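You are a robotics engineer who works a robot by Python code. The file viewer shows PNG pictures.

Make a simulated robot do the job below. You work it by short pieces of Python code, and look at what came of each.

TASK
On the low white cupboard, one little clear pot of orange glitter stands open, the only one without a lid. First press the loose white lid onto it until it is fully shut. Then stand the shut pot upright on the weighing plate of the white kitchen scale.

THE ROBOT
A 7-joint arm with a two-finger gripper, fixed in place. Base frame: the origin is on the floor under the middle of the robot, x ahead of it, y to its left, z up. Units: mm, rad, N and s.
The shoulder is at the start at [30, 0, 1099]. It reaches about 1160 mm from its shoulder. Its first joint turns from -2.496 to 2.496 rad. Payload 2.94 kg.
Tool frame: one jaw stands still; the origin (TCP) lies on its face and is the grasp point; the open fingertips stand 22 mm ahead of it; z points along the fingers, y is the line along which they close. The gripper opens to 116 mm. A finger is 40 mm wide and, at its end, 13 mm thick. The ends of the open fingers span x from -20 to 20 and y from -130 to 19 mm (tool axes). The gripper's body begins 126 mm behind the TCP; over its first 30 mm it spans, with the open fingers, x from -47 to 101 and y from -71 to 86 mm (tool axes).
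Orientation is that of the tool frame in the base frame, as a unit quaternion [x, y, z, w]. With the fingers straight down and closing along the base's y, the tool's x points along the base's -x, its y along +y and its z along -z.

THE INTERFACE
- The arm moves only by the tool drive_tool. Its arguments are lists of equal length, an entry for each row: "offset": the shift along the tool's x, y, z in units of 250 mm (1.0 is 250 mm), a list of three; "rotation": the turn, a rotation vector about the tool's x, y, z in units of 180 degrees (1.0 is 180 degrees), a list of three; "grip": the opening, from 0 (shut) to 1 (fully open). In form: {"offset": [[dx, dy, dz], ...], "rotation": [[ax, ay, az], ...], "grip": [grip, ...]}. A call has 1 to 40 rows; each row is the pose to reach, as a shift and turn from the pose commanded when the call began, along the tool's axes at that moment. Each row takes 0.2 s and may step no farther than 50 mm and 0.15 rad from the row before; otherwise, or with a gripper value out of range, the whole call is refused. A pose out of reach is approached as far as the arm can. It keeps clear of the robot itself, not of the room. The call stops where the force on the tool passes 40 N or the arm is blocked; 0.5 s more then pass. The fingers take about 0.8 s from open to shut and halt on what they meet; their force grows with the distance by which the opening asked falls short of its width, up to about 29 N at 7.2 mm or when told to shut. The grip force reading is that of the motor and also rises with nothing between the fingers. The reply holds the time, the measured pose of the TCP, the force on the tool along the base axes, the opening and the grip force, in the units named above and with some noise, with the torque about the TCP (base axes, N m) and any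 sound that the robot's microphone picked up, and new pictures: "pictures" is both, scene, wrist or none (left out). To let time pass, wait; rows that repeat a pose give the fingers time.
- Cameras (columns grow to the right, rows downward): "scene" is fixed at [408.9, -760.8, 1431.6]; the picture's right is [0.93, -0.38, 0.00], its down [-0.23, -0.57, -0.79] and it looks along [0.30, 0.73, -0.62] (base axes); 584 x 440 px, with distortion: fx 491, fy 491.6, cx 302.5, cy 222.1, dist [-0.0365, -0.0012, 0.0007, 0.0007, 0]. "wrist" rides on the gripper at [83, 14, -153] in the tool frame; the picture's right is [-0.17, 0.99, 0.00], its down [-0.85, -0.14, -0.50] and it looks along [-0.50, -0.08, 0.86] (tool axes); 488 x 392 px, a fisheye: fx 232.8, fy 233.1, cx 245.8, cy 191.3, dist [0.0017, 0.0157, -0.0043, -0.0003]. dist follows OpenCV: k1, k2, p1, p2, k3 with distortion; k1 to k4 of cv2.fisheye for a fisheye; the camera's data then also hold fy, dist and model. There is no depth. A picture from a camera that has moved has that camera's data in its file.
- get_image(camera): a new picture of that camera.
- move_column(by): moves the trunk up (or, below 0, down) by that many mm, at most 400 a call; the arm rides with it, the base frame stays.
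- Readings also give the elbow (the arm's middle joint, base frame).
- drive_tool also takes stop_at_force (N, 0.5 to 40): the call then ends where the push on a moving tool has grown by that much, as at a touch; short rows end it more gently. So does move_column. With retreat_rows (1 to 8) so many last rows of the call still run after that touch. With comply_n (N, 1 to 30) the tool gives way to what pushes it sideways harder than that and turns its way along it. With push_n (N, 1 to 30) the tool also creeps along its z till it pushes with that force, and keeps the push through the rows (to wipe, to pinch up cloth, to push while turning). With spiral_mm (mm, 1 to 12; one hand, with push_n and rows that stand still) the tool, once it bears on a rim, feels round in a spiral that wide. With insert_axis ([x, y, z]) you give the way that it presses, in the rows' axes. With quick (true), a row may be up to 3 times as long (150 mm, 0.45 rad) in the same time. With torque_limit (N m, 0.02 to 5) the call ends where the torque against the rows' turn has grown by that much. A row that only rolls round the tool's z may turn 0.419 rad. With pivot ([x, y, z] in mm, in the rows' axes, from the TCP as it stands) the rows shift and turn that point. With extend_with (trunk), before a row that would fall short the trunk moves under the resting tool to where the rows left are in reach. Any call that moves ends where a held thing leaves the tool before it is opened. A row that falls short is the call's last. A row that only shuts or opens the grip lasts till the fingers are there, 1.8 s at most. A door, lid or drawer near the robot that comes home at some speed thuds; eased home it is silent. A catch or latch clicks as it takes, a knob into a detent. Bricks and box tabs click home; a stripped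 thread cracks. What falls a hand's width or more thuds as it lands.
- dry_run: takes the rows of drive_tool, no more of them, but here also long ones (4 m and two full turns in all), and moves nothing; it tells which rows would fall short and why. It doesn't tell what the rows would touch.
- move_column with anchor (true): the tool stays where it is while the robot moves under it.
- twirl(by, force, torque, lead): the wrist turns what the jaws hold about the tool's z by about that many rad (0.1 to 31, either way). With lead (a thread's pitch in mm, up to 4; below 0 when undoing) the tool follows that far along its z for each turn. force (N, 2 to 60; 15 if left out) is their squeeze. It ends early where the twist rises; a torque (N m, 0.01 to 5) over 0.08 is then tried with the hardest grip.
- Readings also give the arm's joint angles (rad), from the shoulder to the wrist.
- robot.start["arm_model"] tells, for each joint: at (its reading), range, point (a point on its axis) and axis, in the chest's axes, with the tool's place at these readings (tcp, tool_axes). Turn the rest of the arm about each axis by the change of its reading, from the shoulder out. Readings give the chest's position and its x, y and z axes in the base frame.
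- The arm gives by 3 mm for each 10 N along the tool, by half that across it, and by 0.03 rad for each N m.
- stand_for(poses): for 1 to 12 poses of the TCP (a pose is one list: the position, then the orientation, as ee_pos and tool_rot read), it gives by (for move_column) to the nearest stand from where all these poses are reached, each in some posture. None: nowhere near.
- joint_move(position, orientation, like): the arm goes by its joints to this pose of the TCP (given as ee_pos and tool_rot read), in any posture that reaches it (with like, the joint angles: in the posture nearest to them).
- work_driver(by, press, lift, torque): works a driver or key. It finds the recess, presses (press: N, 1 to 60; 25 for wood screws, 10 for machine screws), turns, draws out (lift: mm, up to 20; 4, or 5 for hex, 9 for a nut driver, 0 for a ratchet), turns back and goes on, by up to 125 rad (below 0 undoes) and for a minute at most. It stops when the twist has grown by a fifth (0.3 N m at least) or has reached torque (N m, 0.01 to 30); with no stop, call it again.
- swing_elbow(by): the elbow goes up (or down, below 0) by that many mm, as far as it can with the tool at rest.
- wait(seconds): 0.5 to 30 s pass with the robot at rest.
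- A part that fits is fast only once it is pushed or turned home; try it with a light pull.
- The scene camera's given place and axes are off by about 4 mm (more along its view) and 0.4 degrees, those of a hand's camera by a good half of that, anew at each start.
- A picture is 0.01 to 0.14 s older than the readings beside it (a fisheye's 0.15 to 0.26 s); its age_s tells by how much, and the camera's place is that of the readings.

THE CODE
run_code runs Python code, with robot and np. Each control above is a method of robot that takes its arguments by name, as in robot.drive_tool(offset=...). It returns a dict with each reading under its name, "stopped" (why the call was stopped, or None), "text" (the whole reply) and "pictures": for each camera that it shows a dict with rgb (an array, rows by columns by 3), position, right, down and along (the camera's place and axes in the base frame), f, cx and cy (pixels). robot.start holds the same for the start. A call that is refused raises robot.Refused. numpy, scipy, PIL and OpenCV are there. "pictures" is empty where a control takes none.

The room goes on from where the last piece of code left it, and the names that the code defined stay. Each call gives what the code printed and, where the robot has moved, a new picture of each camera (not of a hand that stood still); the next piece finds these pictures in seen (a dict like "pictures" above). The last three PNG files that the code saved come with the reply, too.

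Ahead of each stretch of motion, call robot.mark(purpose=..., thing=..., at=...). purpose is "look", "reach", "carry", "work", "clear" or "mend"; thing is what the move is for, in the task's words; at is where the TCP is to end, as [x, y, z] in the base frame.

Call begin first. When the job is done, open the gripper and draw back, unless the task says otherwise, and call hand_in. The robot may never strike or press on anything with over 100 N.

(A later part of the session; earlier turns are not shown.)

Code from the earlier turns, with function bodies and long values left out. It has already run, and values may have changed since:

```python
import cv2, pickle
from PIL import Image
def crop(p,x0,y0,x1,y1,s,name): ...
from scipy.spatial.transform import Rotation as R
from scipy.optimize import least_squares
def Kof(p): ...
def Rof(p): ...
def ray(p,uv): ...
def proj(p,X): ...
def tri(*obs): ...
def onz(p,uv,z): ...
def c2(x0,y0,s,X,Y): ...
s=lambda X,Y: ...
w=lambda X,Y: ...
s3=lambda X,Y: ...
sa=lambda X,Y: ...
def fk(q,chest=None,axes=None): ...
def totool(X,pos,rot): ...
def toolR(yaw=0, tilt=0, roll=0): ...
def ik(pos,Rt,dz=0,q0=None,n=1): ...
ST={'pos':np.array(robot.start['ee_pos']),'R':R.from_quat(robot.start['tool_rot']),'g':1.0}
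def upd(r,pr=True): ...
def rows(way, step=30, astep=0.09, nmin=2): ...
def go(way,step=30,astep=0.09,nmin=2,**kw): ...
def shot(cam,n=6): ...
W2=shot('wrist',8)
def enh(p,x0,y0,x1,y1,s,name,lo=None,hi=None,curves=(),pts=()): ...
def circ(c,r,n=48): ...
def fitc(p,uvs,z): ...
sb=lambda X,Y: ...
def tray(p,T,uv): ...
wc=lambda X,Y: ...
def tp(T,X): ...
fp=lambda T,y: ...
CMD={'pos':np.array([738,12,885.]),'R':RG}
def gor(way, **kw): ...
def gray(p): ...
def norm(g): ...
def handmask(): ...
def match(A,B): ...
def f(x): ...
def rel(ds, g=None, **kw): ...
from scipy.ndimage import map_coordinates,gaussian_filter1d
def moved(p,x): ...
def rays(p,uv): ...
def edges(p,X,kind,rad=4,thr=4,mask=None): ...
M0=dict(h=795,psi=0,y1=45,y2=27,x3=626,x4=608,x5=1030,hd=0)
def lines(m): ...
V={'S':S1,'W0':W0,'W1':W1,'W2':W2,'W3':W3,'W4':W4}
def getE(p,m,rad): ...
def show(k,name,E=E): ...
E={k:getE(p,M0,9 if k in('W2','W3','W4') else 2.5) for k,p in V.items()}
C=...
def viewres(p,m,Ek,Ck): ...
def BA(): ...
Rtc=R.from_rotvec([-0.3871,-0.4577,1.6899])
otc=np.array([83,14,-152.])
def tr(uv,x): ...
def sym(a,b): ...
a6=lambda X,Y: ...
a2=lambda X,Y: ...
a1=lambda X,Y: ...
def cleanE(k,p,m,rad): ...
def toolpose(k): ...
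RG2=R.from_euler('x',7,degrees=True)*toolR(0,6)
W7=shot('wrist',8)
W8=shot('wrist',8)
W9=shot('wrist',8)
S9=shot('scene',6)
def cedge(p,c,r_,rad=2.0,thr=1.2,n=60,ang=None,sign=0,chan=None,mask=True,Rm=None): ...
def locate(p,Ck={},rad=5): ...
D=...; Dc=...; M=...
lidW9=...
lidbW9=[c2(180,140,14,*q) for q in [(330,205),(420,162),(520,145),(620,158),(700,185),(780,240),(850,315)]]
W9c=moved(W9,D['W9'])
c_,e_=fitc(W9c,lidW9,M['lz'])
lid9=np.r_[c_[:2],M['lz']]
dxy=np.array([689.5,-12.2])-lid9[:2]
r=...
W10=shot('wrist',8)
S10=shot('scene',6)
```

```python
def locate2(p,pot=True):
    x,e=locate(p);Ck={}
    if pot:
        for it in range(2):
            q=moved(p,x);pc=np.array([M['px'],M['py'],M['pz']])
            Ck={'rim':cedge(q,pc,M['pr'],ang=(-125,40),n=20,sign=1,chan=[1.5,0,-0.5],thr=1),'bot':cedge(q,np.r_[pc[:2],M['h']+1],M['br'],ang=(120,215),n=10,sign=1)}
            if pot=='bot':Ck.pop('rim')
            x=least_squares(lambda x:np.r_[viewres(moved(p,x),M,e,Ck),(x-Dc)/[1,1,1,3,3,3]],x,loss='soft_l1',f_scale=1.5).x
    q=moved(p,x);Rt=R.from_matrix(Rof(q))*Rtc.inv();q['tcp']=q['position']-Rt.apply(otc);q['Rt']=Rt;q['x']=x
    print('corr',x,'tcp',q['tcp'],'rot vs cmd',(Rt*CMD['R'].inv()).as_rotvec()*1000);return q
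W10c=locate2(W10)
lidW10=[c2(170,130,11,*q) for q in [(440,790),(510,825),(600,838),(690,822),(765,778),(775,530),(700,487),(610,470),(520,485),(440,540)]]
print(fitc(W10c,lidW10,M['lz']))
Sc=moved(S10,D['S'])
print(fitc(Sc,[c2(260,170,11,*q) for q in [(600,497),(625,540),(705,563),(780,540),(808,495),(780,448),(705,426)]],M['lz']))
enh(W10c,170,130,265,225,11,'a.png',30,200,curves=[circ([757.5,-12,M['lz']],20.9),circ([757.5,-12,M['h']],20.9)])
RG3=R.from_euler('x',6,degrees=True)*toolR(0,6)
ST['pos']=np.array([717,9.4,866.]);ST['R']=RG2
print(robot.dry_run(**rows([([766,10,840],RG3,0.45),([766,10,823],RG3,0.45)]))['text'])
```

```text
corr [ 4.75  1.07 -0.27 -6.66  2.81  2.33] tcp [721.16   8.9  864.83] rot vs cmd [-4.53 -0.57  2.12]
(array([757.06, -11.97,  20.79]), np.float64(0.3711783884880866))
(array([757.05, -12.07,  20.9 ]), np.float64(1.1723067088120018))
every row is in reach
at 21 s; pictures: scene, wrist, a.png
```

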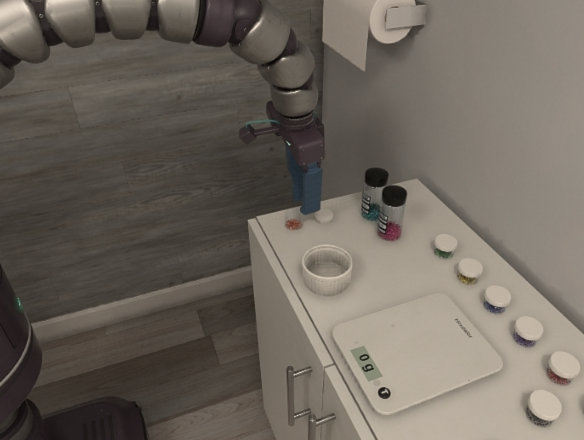

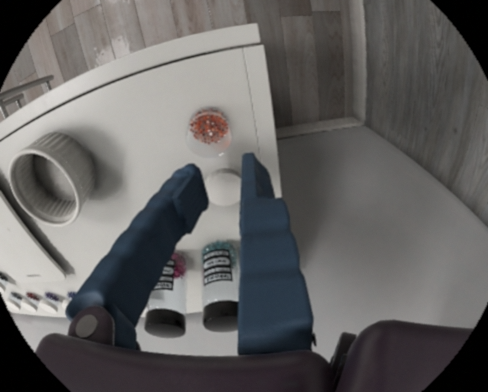

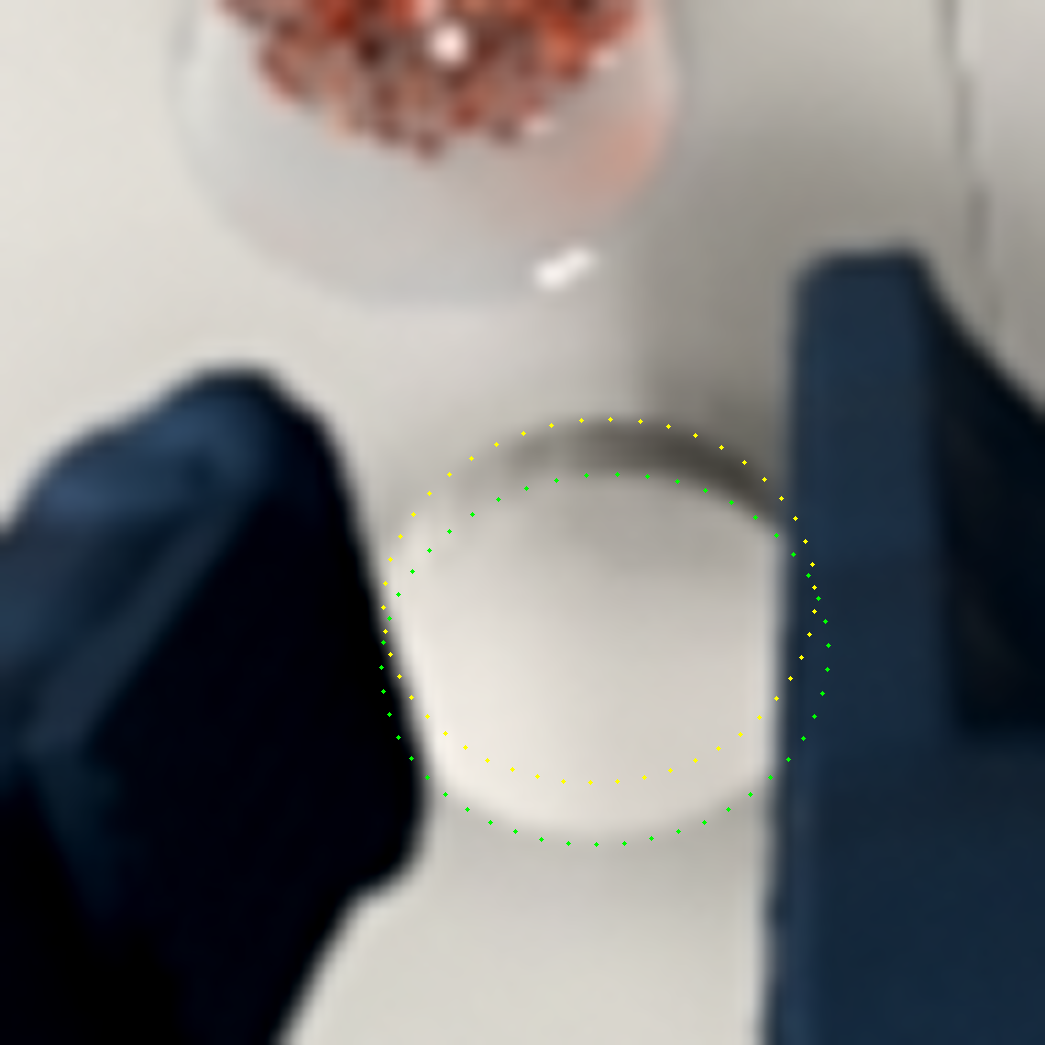

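```python
robot.mark(purpose='mend',thing='loose white lid',at=[766,11,824])
CMD['pos']=np.array([716.7,9.6,865.7]);CMD['R']=RG2
r=gor([([752,13,856],RG3,50/116),([765,13,841],RG3,50/116),([765.5,13,829],RG3,50/116)],step=14)
W11=shot('wrist',8);S11=shot('scene',6)
W11c=locate2(W11)
enh(W11c,130,50,290,230,6,'a.png',20,200)
enh(S11,270,170,360,245,11,'c.png',30,190)
```

```text
time: 23.2
ee_pos: [765.8, 11.8, 827.8]
tool_rot: [0.001, 0.997, 0.054, 0.053]
wrist_force: [0.1, -0.5, -0.2]
wrist_torque: [0.03, 0.01, 0.0]
grip_width: 49.8
grasp_force: 0.1
joint angles: [0.25, 0.45, -0.147, 0.075, 0.168, 0.456, 0.019]
elbow: [509.3, -30.4, 1194.8]
joints allow a turn about the tool's z of: [3.142, -3.142]
trunk travel left (down, up): [-129.0, 361.0]
chest position: [3.6, -0.9, 1034.1]
chest axes: [[1.0, 0.0, -0.0025], [0.0, 1.0, 0.0002], [0.0025, -0.0002, 1.0]]
corr [ 2.33 -0.26  2.32 -1.09  3.88  2.35] tcp [766.34  12.06 830.4 ] rot vs cmd [2.07 3.56 3.51]
at 23 s; pictures: scene, wrist, a.png, c.png
```

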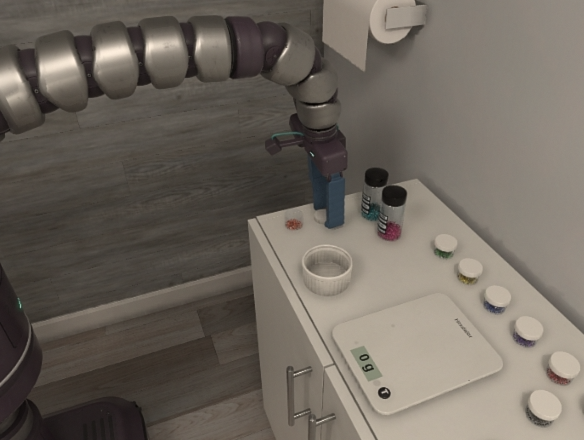

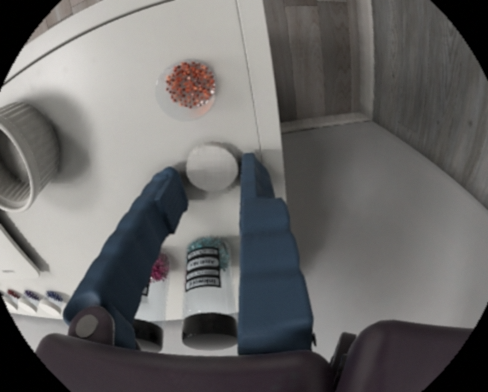

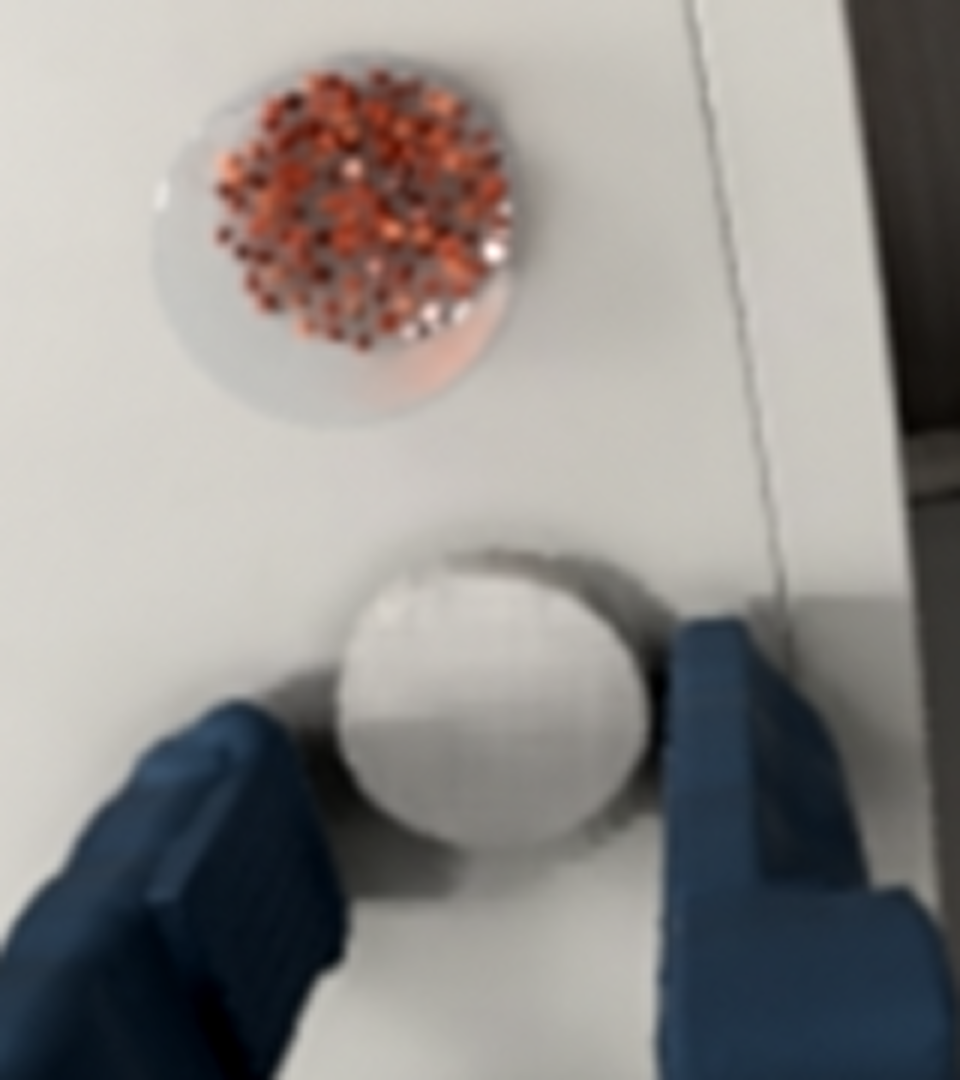

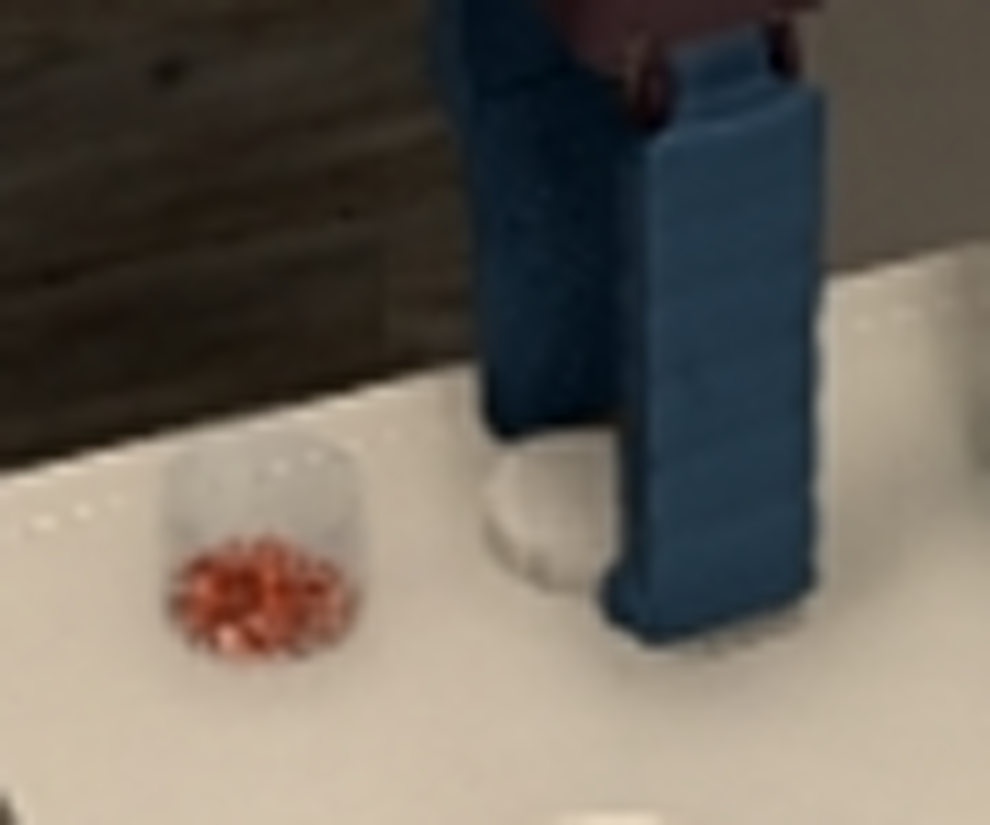

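```python
r=rel([[-0.5,-1,-1.5],[-0.5,-1.2,-3],[-0.5,-1.2,-4.2],[-0.5,-1.2,-4.2],[-0.5,-1.2,-4.2]],g=45/116,stop_at_force=8)
W12=shot('wrist',8);S12=shot('scene',6)
W12c=locate2(W12)
enh(W12c,130,50,290,230,6,'a.png',20,200,curves=[circ([757.05,-12,M['lz']],20.9)])
enh(S12,270,170,360,245,11,'c.png',30,190)
```

```text
time: 24.4
ee_pos: [764.9, 11.8, 826.6]
tool_rot: [0.002, 0.997, 0.053, 0.054]
wrist_force: [-0.1, -0.3, 0.3]
mean force: [0.15, -0.03, 0.05]
wrist_torque: [-0.01, 0.0, 0.01]
grip_width: 45.1
grasp_force: 0.1
joint angles: [0.25, 0.45, -0.148, 0.079, 0.168, 0.452, 0.019]
elbow: [511.0, -32.7, 1194.3]
joints allow a turn about the tool's z of: [3.142, -3.142]
trunk travel left (down, up): [-129.0, 361.0]
chest position: [3.6, -0.9, 1034.1]
chest axes: [[1.0, 0.0, -0.0025], [0.0, 1.0, 0.0002], [0.0025, -0.0002, 1.0]]
corr [ 0.61 -1.13  1.32 -2.26  3.95  1.87] tcp [765.38  10.81 825.03] rot vs cmd [0.59 3.2  2.95]
at 24 s; pictures: scene, wrist, a.png, c.png
```

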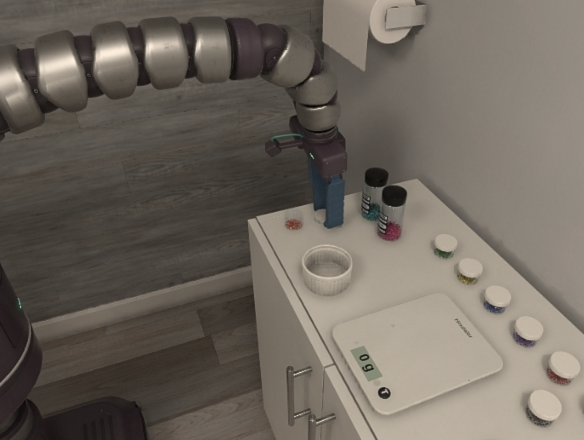

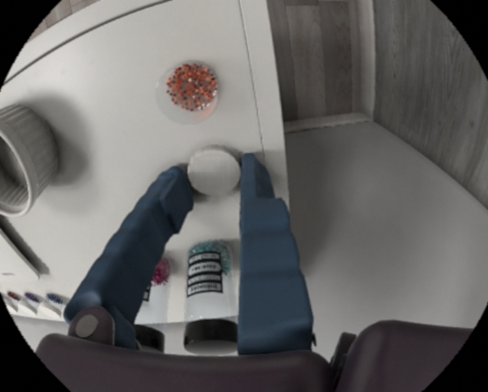

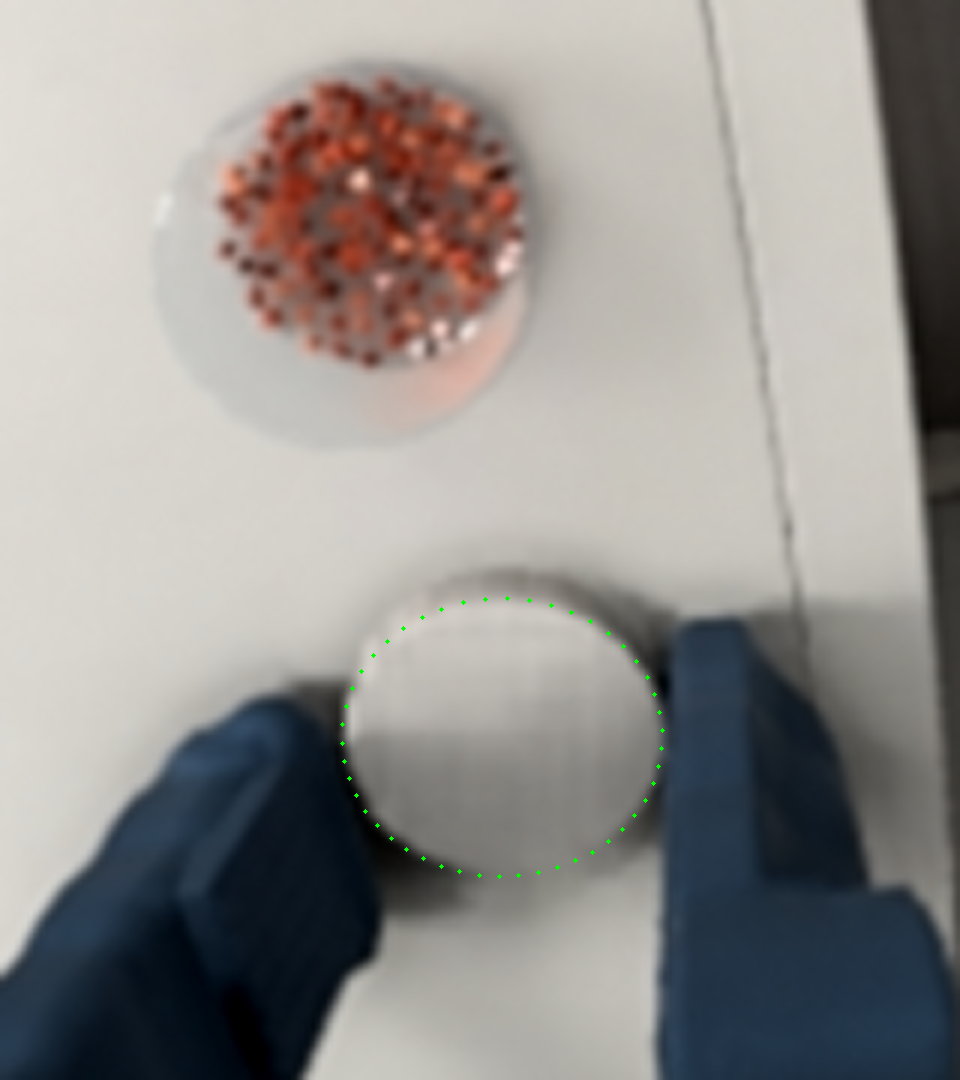

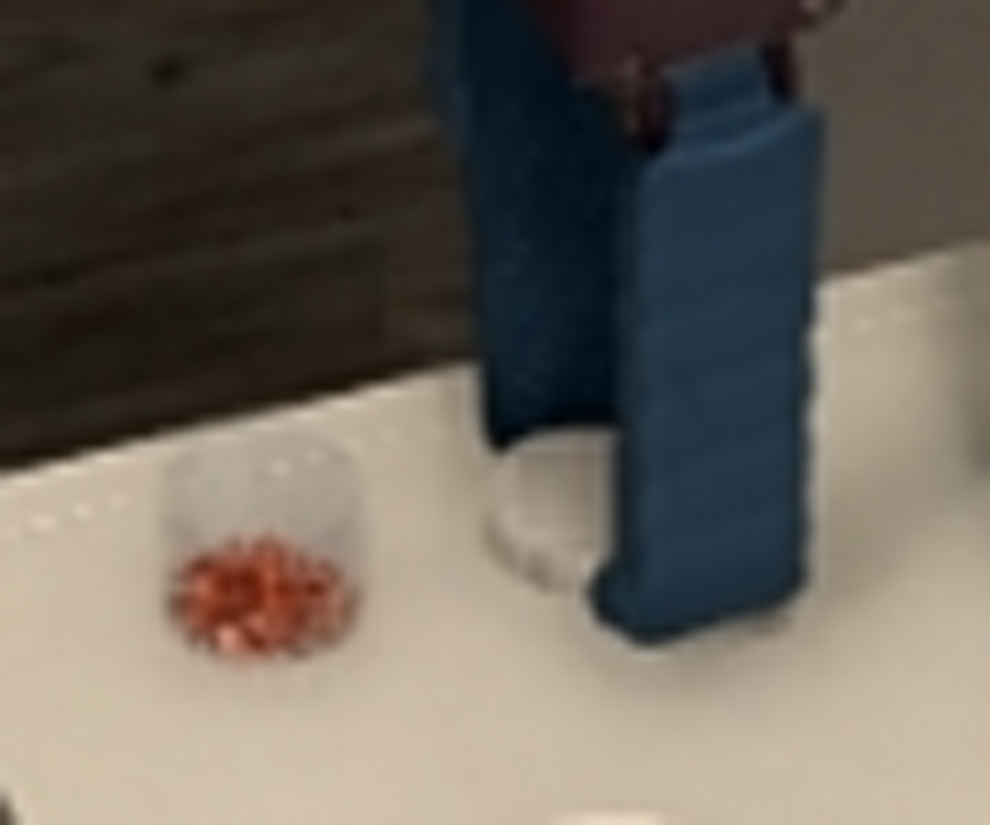

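```python
r=rel([[0,-0.5,-1.2],[0,-0.5,-2.2],[0,-0.5,-2.2],[0,-0.5,-2.2]],stop_at_force=10)
W13=shot('wrist',8);S13=shot('scene',6)
W13c=locate2(W13)
enh(W13c,130,50,290,230,6,'a.png',20,200,curves=[circ([757.05,-12,M['lz']],20.9)])
```

```text
time: 25.4
ee_pos: [765.2, 11.1, 824.9]
tool_rot: [0.001, 0.997, 0.05, 0.054]
wrist_force: [0.0, -0.6, 3.9]
mean force: [-0.37, -0.23, 2.8]
wrist_torque: [-0.14, 0.07, 0.0]
grip_width: 45.1
grasp_force: 0.0
joint angles: [0.25, 0.45, -0.148, 0.079, 0.162, 0.45, 0.021]
elbow: [511.8, -28.8, 1192.1]
joints allow a turn about the tool's z of: [3.142, -3.142]
trunk travel left (down, up): [-129.0, 361.0]
chest position: [3.4, -0.9, 1034.2]
chest axes: [[1.0, 0.0, -0.0023], [0.0, 1.0, 0.0002], [0.0023, -0.0002, 1.0]]
corr [ 1.56 -0.    0.7   1.11  6.75  3.37] tcp [765.03  10.24 823.95] rot vs cmd [-1.39  3.88  2.78]
at 25 s; pictures: scene, wrist, a.png
```

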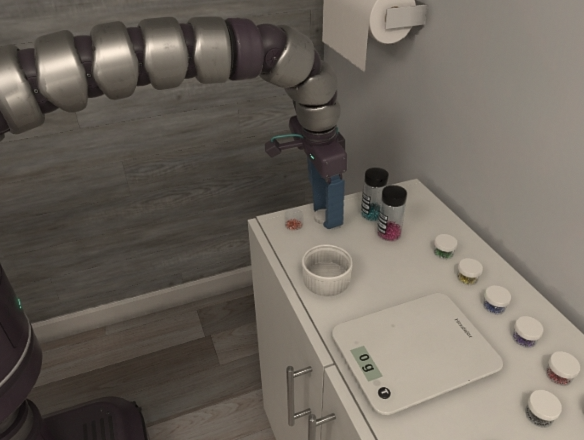

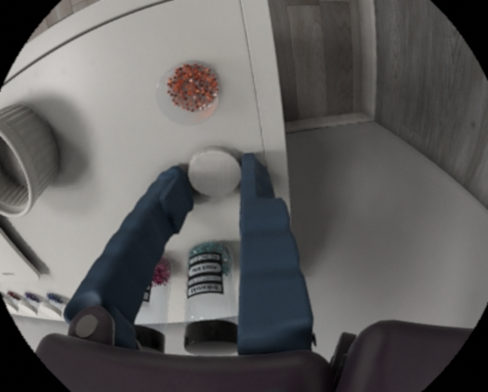

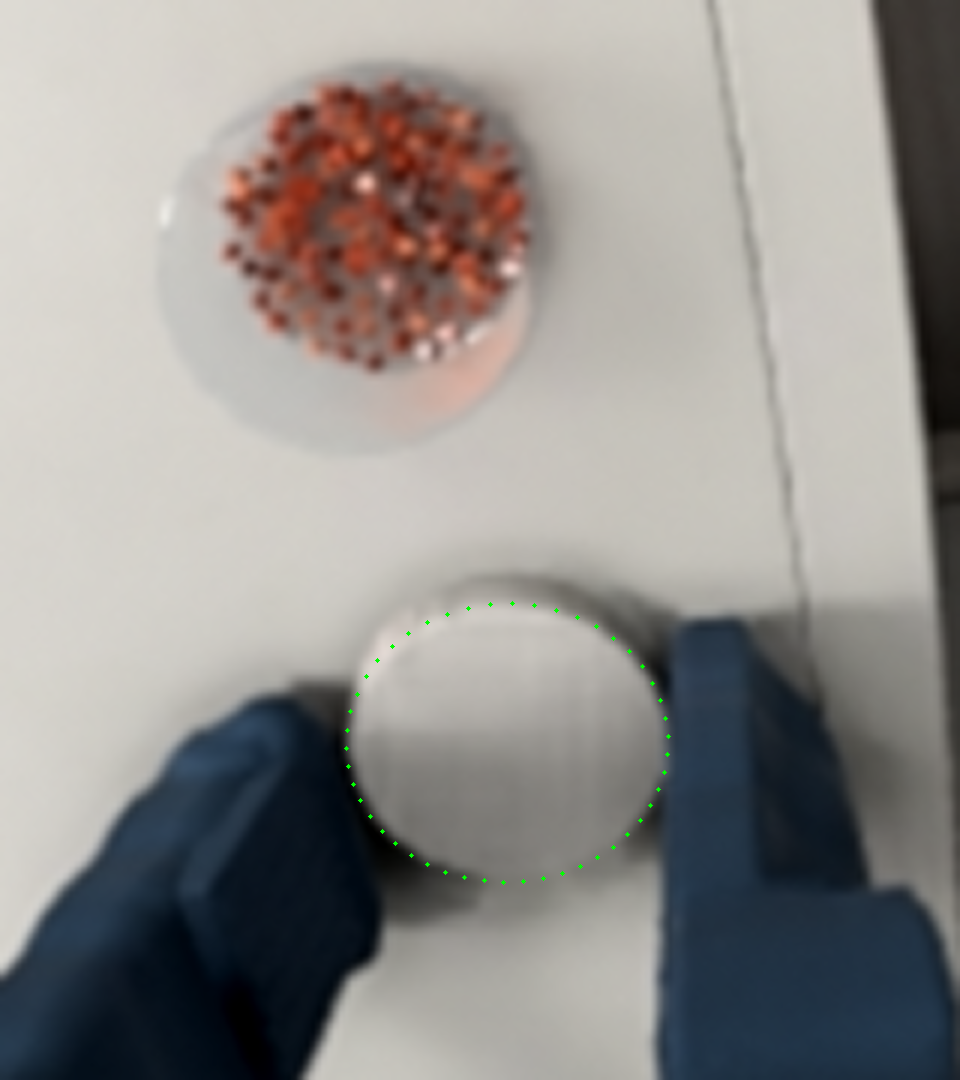

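```python
r=rel([[0,0,-0.5],[0,0,-0.5]],g=38.7/116)
W14=shot('wrist',8);S14=shot('scene',6)
W14c=locate2(W14)
enh(W14c,170,130,265,215,11,'a.png',20,200,curves=[circ([757.05,-12,M['lz']],20.9)])
if r['grasp_force']>4:
    robot.mark(purpose='carry',thing='loose white lid',at=[697.5,10,851])
    r=rel([[0,0,2],[0,0,5],[0,0,9],[0,0,12]])
    W15=shot('wrist',8);S15=shot('scene',6)
    W15c=locate2(W15)
    enh(W15c,170,130,265,215,11,'b.png',20,200,pts=proj(W14c,circ([757.05,-12,M['lz']],20.9)))
    enh(S15,270,170,360,245,11,'c.png',30,190)
```

```text
time: 26.2
ee_pos: [766.2, 10.7, 823.7]
tool_rot: [0.002, 0.997, 0.051, 0.056]
wrist_force: [-0.3, 0.7, 2.6]
wrist_torque: [-0.04, 0.02, 0.01]
grip_width: 42.7
grasp_force: 16.2
joint angles: [0.251, 0.45, -0.148, 0.079, 0.162, 0.45, 0.019]
elbow: [513.5, -32.5, 1192.3]
joints allow a turn about the tool's z of: [3.142, -3.142]
trunk travel left (down, up): [-129.0, 361.0]
chest position: [3.3, -1.0, 1034.2]
chest axes: [[1.0, 0.0, -0.0022], [0.0, 1.0, 0.0002], [0.0022, -0.0002, 1.0]]
corr [ 0.85 -0.54 -0.38 -2.96  7.2   3.61] tcp [765.21   9.13 823.66] rot vs cmd [-5.79  3.98  3.3 ]
time: 27.4
ee_pos: [766.5, 11.3, 833.5]
tool_rot: [0.002, 0.997, 0.051, 0.056]
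wrist_force: [0.0, -0.1, -0.1]
wrist_torque: [-0.03, -0.04, 0.01]
grip_width: 42.7
grasp_force: 15.9
joint angles: [0.25, 0.445, -0.148, 0.079, 0.169, 0.456, 0.021]
elbow: [511.2, -34.2, 1200.4]
joints allow a turn about the tool's z of: [3.142, -3.142]
trunk travel left (down, up): [-129.0, 361.0]
chest position: [3.6, -0.9, 1034.1]
chest axes: [[1.0, 0.0, -0.0025], [0.0, 1.0, 0.0002], [0.0025, -0.0002, 1.0]]
corr [ 1.47  0.43 -0.05 -2.88  2.29  2.19] tcp [765.77  10.09 833.39] rot vs cmd [-5.03 -1.18  2.13]
at 27 s; pictures: scene, wrist, a.png, b.png, c.png
```

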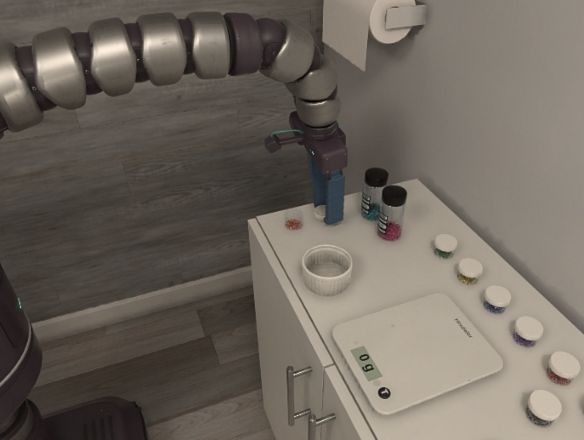

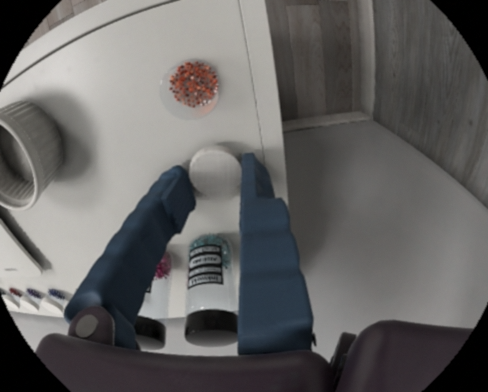

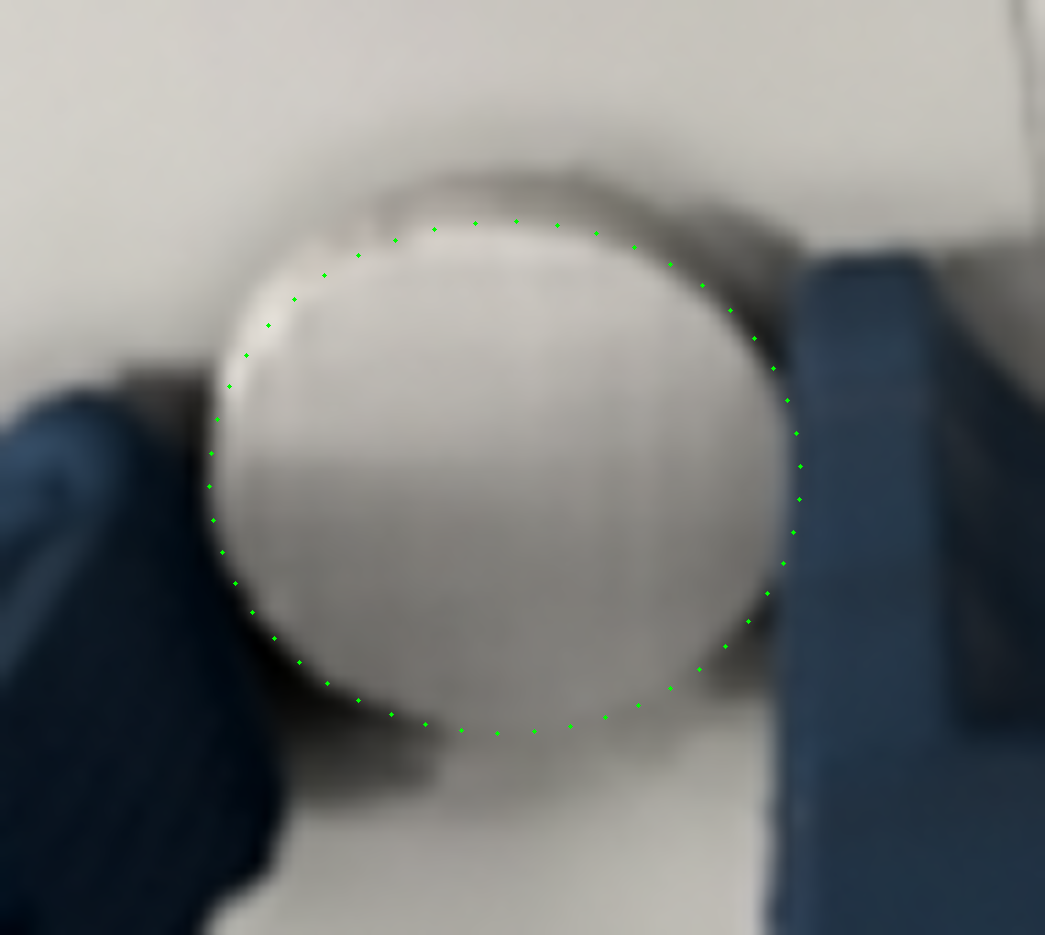

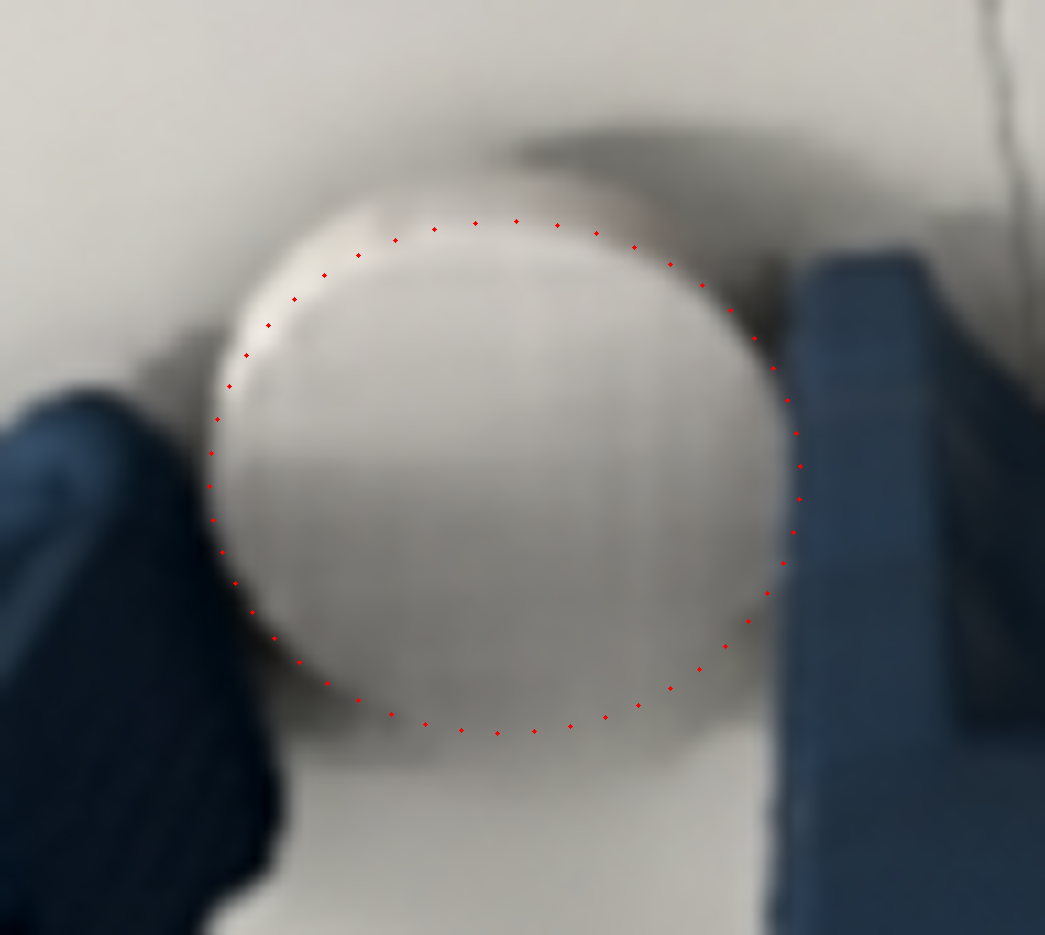

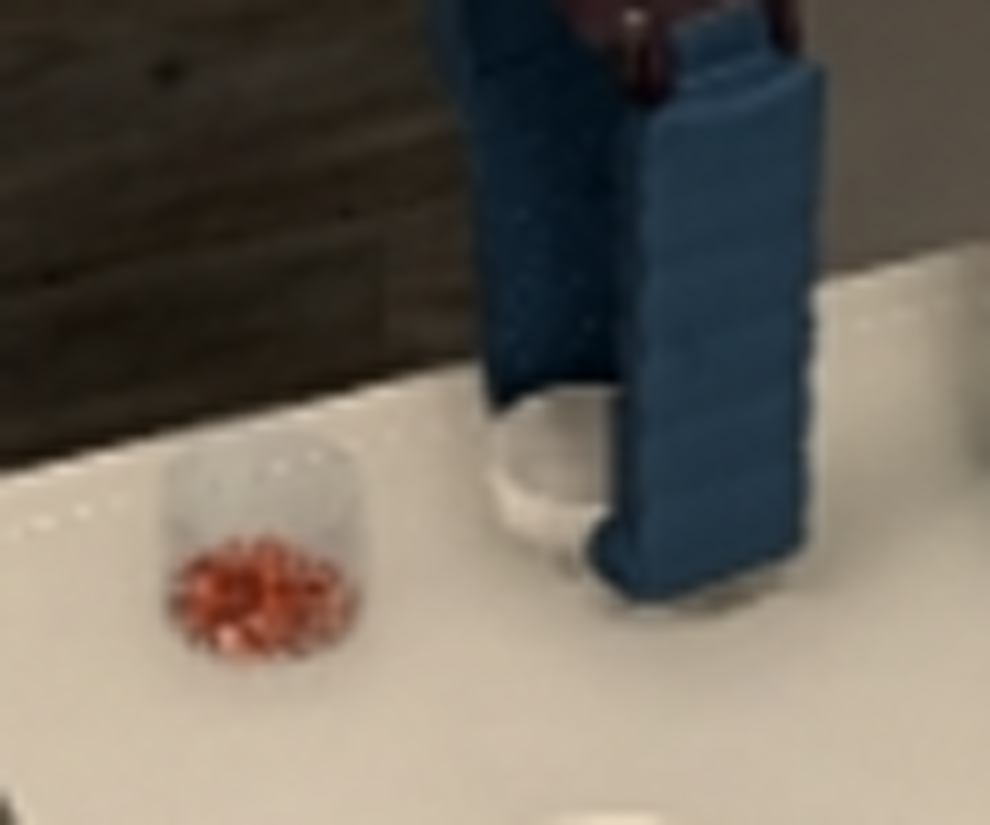

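```python
lid14=np.array([757.0,-12.1,M['lz']]);LIDC=Rof(W14c).T@(lid14-W14c['position']);LIDR=R.from_matrix(Rof(W14c).T)
def lidpose(q):
    c=q['position']+Rof(q)@LIDC;Rl=R.from_matrix(Rof(q))*LIDR;print('lid top',c,'tilt mrad',Rl.as_rotvec()*1000);return c,Rl
lidpose(W15c)
p=CMD['pos'].copy();g=ST['g']
ST['pos']=CMD['pos'].copy();ST['R']=CMD['R']
way=[(p+[-6,0,17],RG3,g),(p+[-26,0,28],RG3,g),(p+[-60,-0.5,28],RG3,g),(p+[-68,-0.9,22.5],RG3,g)]
rw=rows(way,step=13)
for k in rw: rw[k].append(rw[k][-1])
r=upd(robot.drive_tool(**rw));CMD['pos']=way[-1][0]
W16=shot('wrist',8);S16=shot('scene',8)
W16c=locate2(W16,pot=False);c,Rl=lidpose(W16c)
pc=np.array([M['px'],M['py'],M['pz']])
enh(W16c,170,115,265,205,11,'b.png',20,200,pts=proj(W14c,circ(lid14,20.9)),curves=[circ(np.r_[pc[:2],M['h']],19.4,24)])
enh(moved(S16,D['S']),265,185,325,240,16,'c.png',30,190)
```

```text
lid top [757.6  -11.12 821.27] tilt mrad [ 0.76 -5.17 -1.15]
time: 29.7
ee_pos: [697.0, 10.3, 857.9]
tool_rot: [0.002, 0.997, 0.051, 0.055]
wrist_force: [-0.2, 0.5, -0.1]
wrist_torque: [-0.02, -0.02, -0.01]
grip_width: 42.7
grasp_force: 15.8
joint angles: [0.239, 0.337, -0.157, 0.234, 0.3, 0.36, -0.087]
elbow: [466.3, -15.0, 1275.0]
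joints allow a turn about the tool's z of: [2.967, -3.142]
trunk travel left (down, up): [-129.0, 361.0]
chest position: [3.4, -0.8, 1034.1]
chest axes: [[1.0, 0.0, -0.0023], [0.0, 1.0, 0.0001], [0.0023, -0.0001, 1.0]]
corr [ 0.26 -0.45  0.35 -2.34  3.27  0.7 ] tcp [696.17   9.33 856.62] rot vs cmd [-2.78  1.59  1.03]
lid top [687.94 -11.85 844.47] tilt mrad [ 3.   -2.4  -2.27]
at 30 s; pictures: scene, wrist, b.png, c.png
```

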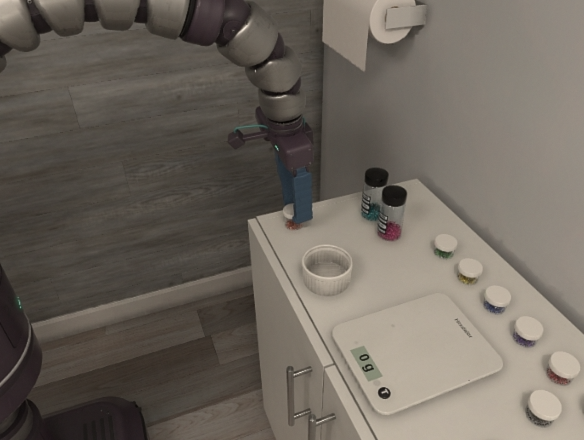

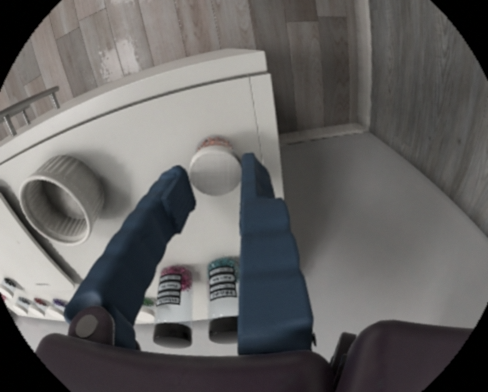

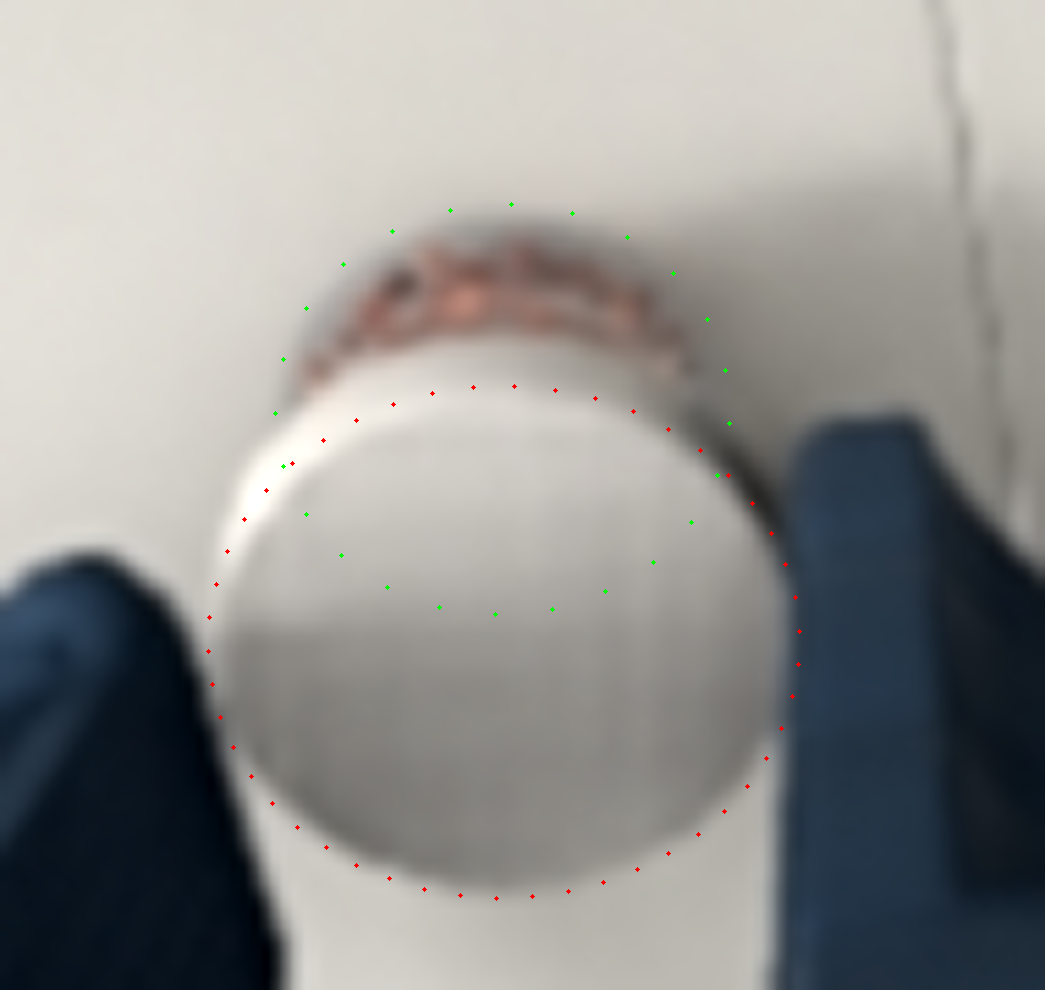

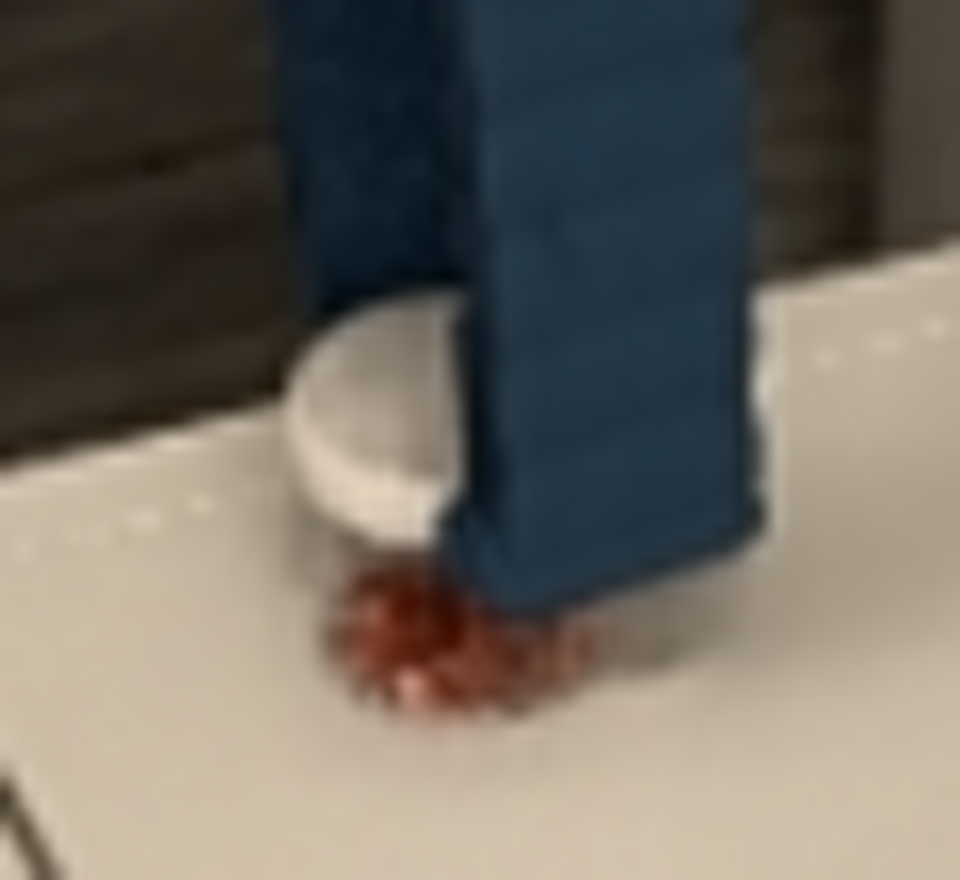

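```python
import matplotlib; matplotlib.use('Agg')
```

```text
Traceback (most recent call last):
  File "code35", line 2, in <module>
    import matplotlib; matplotlib.use('Agg')
    ^^^^^^^^^^^^^^^^^
ModuleNotFoundError: No module named 'matplotlib'
at 30 s; pictures: none, as the robot has not moved
```

```python
np.set_printoptions(linewidth=200)
for nm,p in (('13',W13),('14',W14),('15',W15),('16',W16)):
    g=gray(p)[:,213:219].mean(1);print(nm,'near',g[142:158].round().astype(int),'far',g[190:202].round().astype(int))
ims=[]
for p in (W14,W15,W16):
    g=gray(p);h=g-cv2.GaussianBlur(g,(0,0),1.5);ims.append(cv2.resize(np.clip(128+h[130:205,182:250]*14,0,255),None,fx=7,fy=7,interpolation=cv2.INTER_CUBIC).clip(0,255))
Image.fromarray(np.hstack(ims).astype(np.uint8)).save('a.png')
c14=lid14;c15,_=lidpose(W15c);c16,_=lidpose(W16c)
dz=np.array([0,0,10.1])
enh(moved(S16,D['S']),275,195,310,235,24,'c.png',30,190,curves=[circ(c16,20.9,24),circ(c16-dz,20.9,24),circ(pc,19.6,24),circ(np.r_[pc[:2],M['h']],19.4,24)])
enh(moved(S15,D['S']),305,195,340,235,24,'b.png',30,190,curves=[circ(c15,20.9,24),circ(c15-dz,20.9,24)])
b=cedge(W16c,np.r_[pc[:2],M['h']+1],M['br'],ang=(130,235),n=14,sign=1);print(fitc(W16c,b,M['h']+1));print(np.array([np.linalg.norm(onz(W16c,u,M['h']+1)[:2]-pc[:2]) for u in b]))
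for q in (moved(W2,D['W2']),W10c,W14c):
    b=cedge(q,np.r_[pc[:2],M['h']+1],M['br'],ang=(130,235),n=14,sign=1);print(np.array([np.linalg.norm(onz(q,u,M['h']+1)[:2]-pc[:2]) for u in b]))
```

```text
13 near [147 145 141 130 118 118 122 128 141 154 162 161 157 156 157 157] far [108 107 106 106 107 106 104 104 105 107 108 109]
14 near [146 145 141 129 119 120 124 131 145 160 164 162 158 157 157 157] far [106 106 105 105 106 105 103 103 105 107 108 109]
15 near [131 123 120 126 134 139 142 147 155 162 163 161 158 156 157 157] far [106 105 104 104 106 107 109 112 115 117 120 123]
16 near [109 107 109 124 141 147 150 155 163 169 170 168 165 163 164 163] far [114 113 112 113 115 123 138 148 150 150 151 153]
lid top [757.6  -11.12 821.27] tilt mrad [ 0.76 -5.17 -1.15]
lid top [687.94 -11.85 844.47] tilt mrad [ 3.   -2.4  -2.27]
(array([691.1 , -11.77,  19.81]), np.float64(0.4610490426080318))
[19.28 19.09 18.52 18.7  18.41 18.31 18.7  17.93 18.23 18.72 18.63 18.73 18.17]
[19.28 19.19 19.28 18.99 19.18 19.18 18.32 18.71 19.09 19.47]
[18.92 18.92 19.01 18.64 18.36 18.63 18.73 18.55 18.83 18.64 18.55]
[19.65 19.31 19.51 19.17 19.31 19.31 19.87 18.17]
at 30 s; pictures: a.png, c.png, b.png
```

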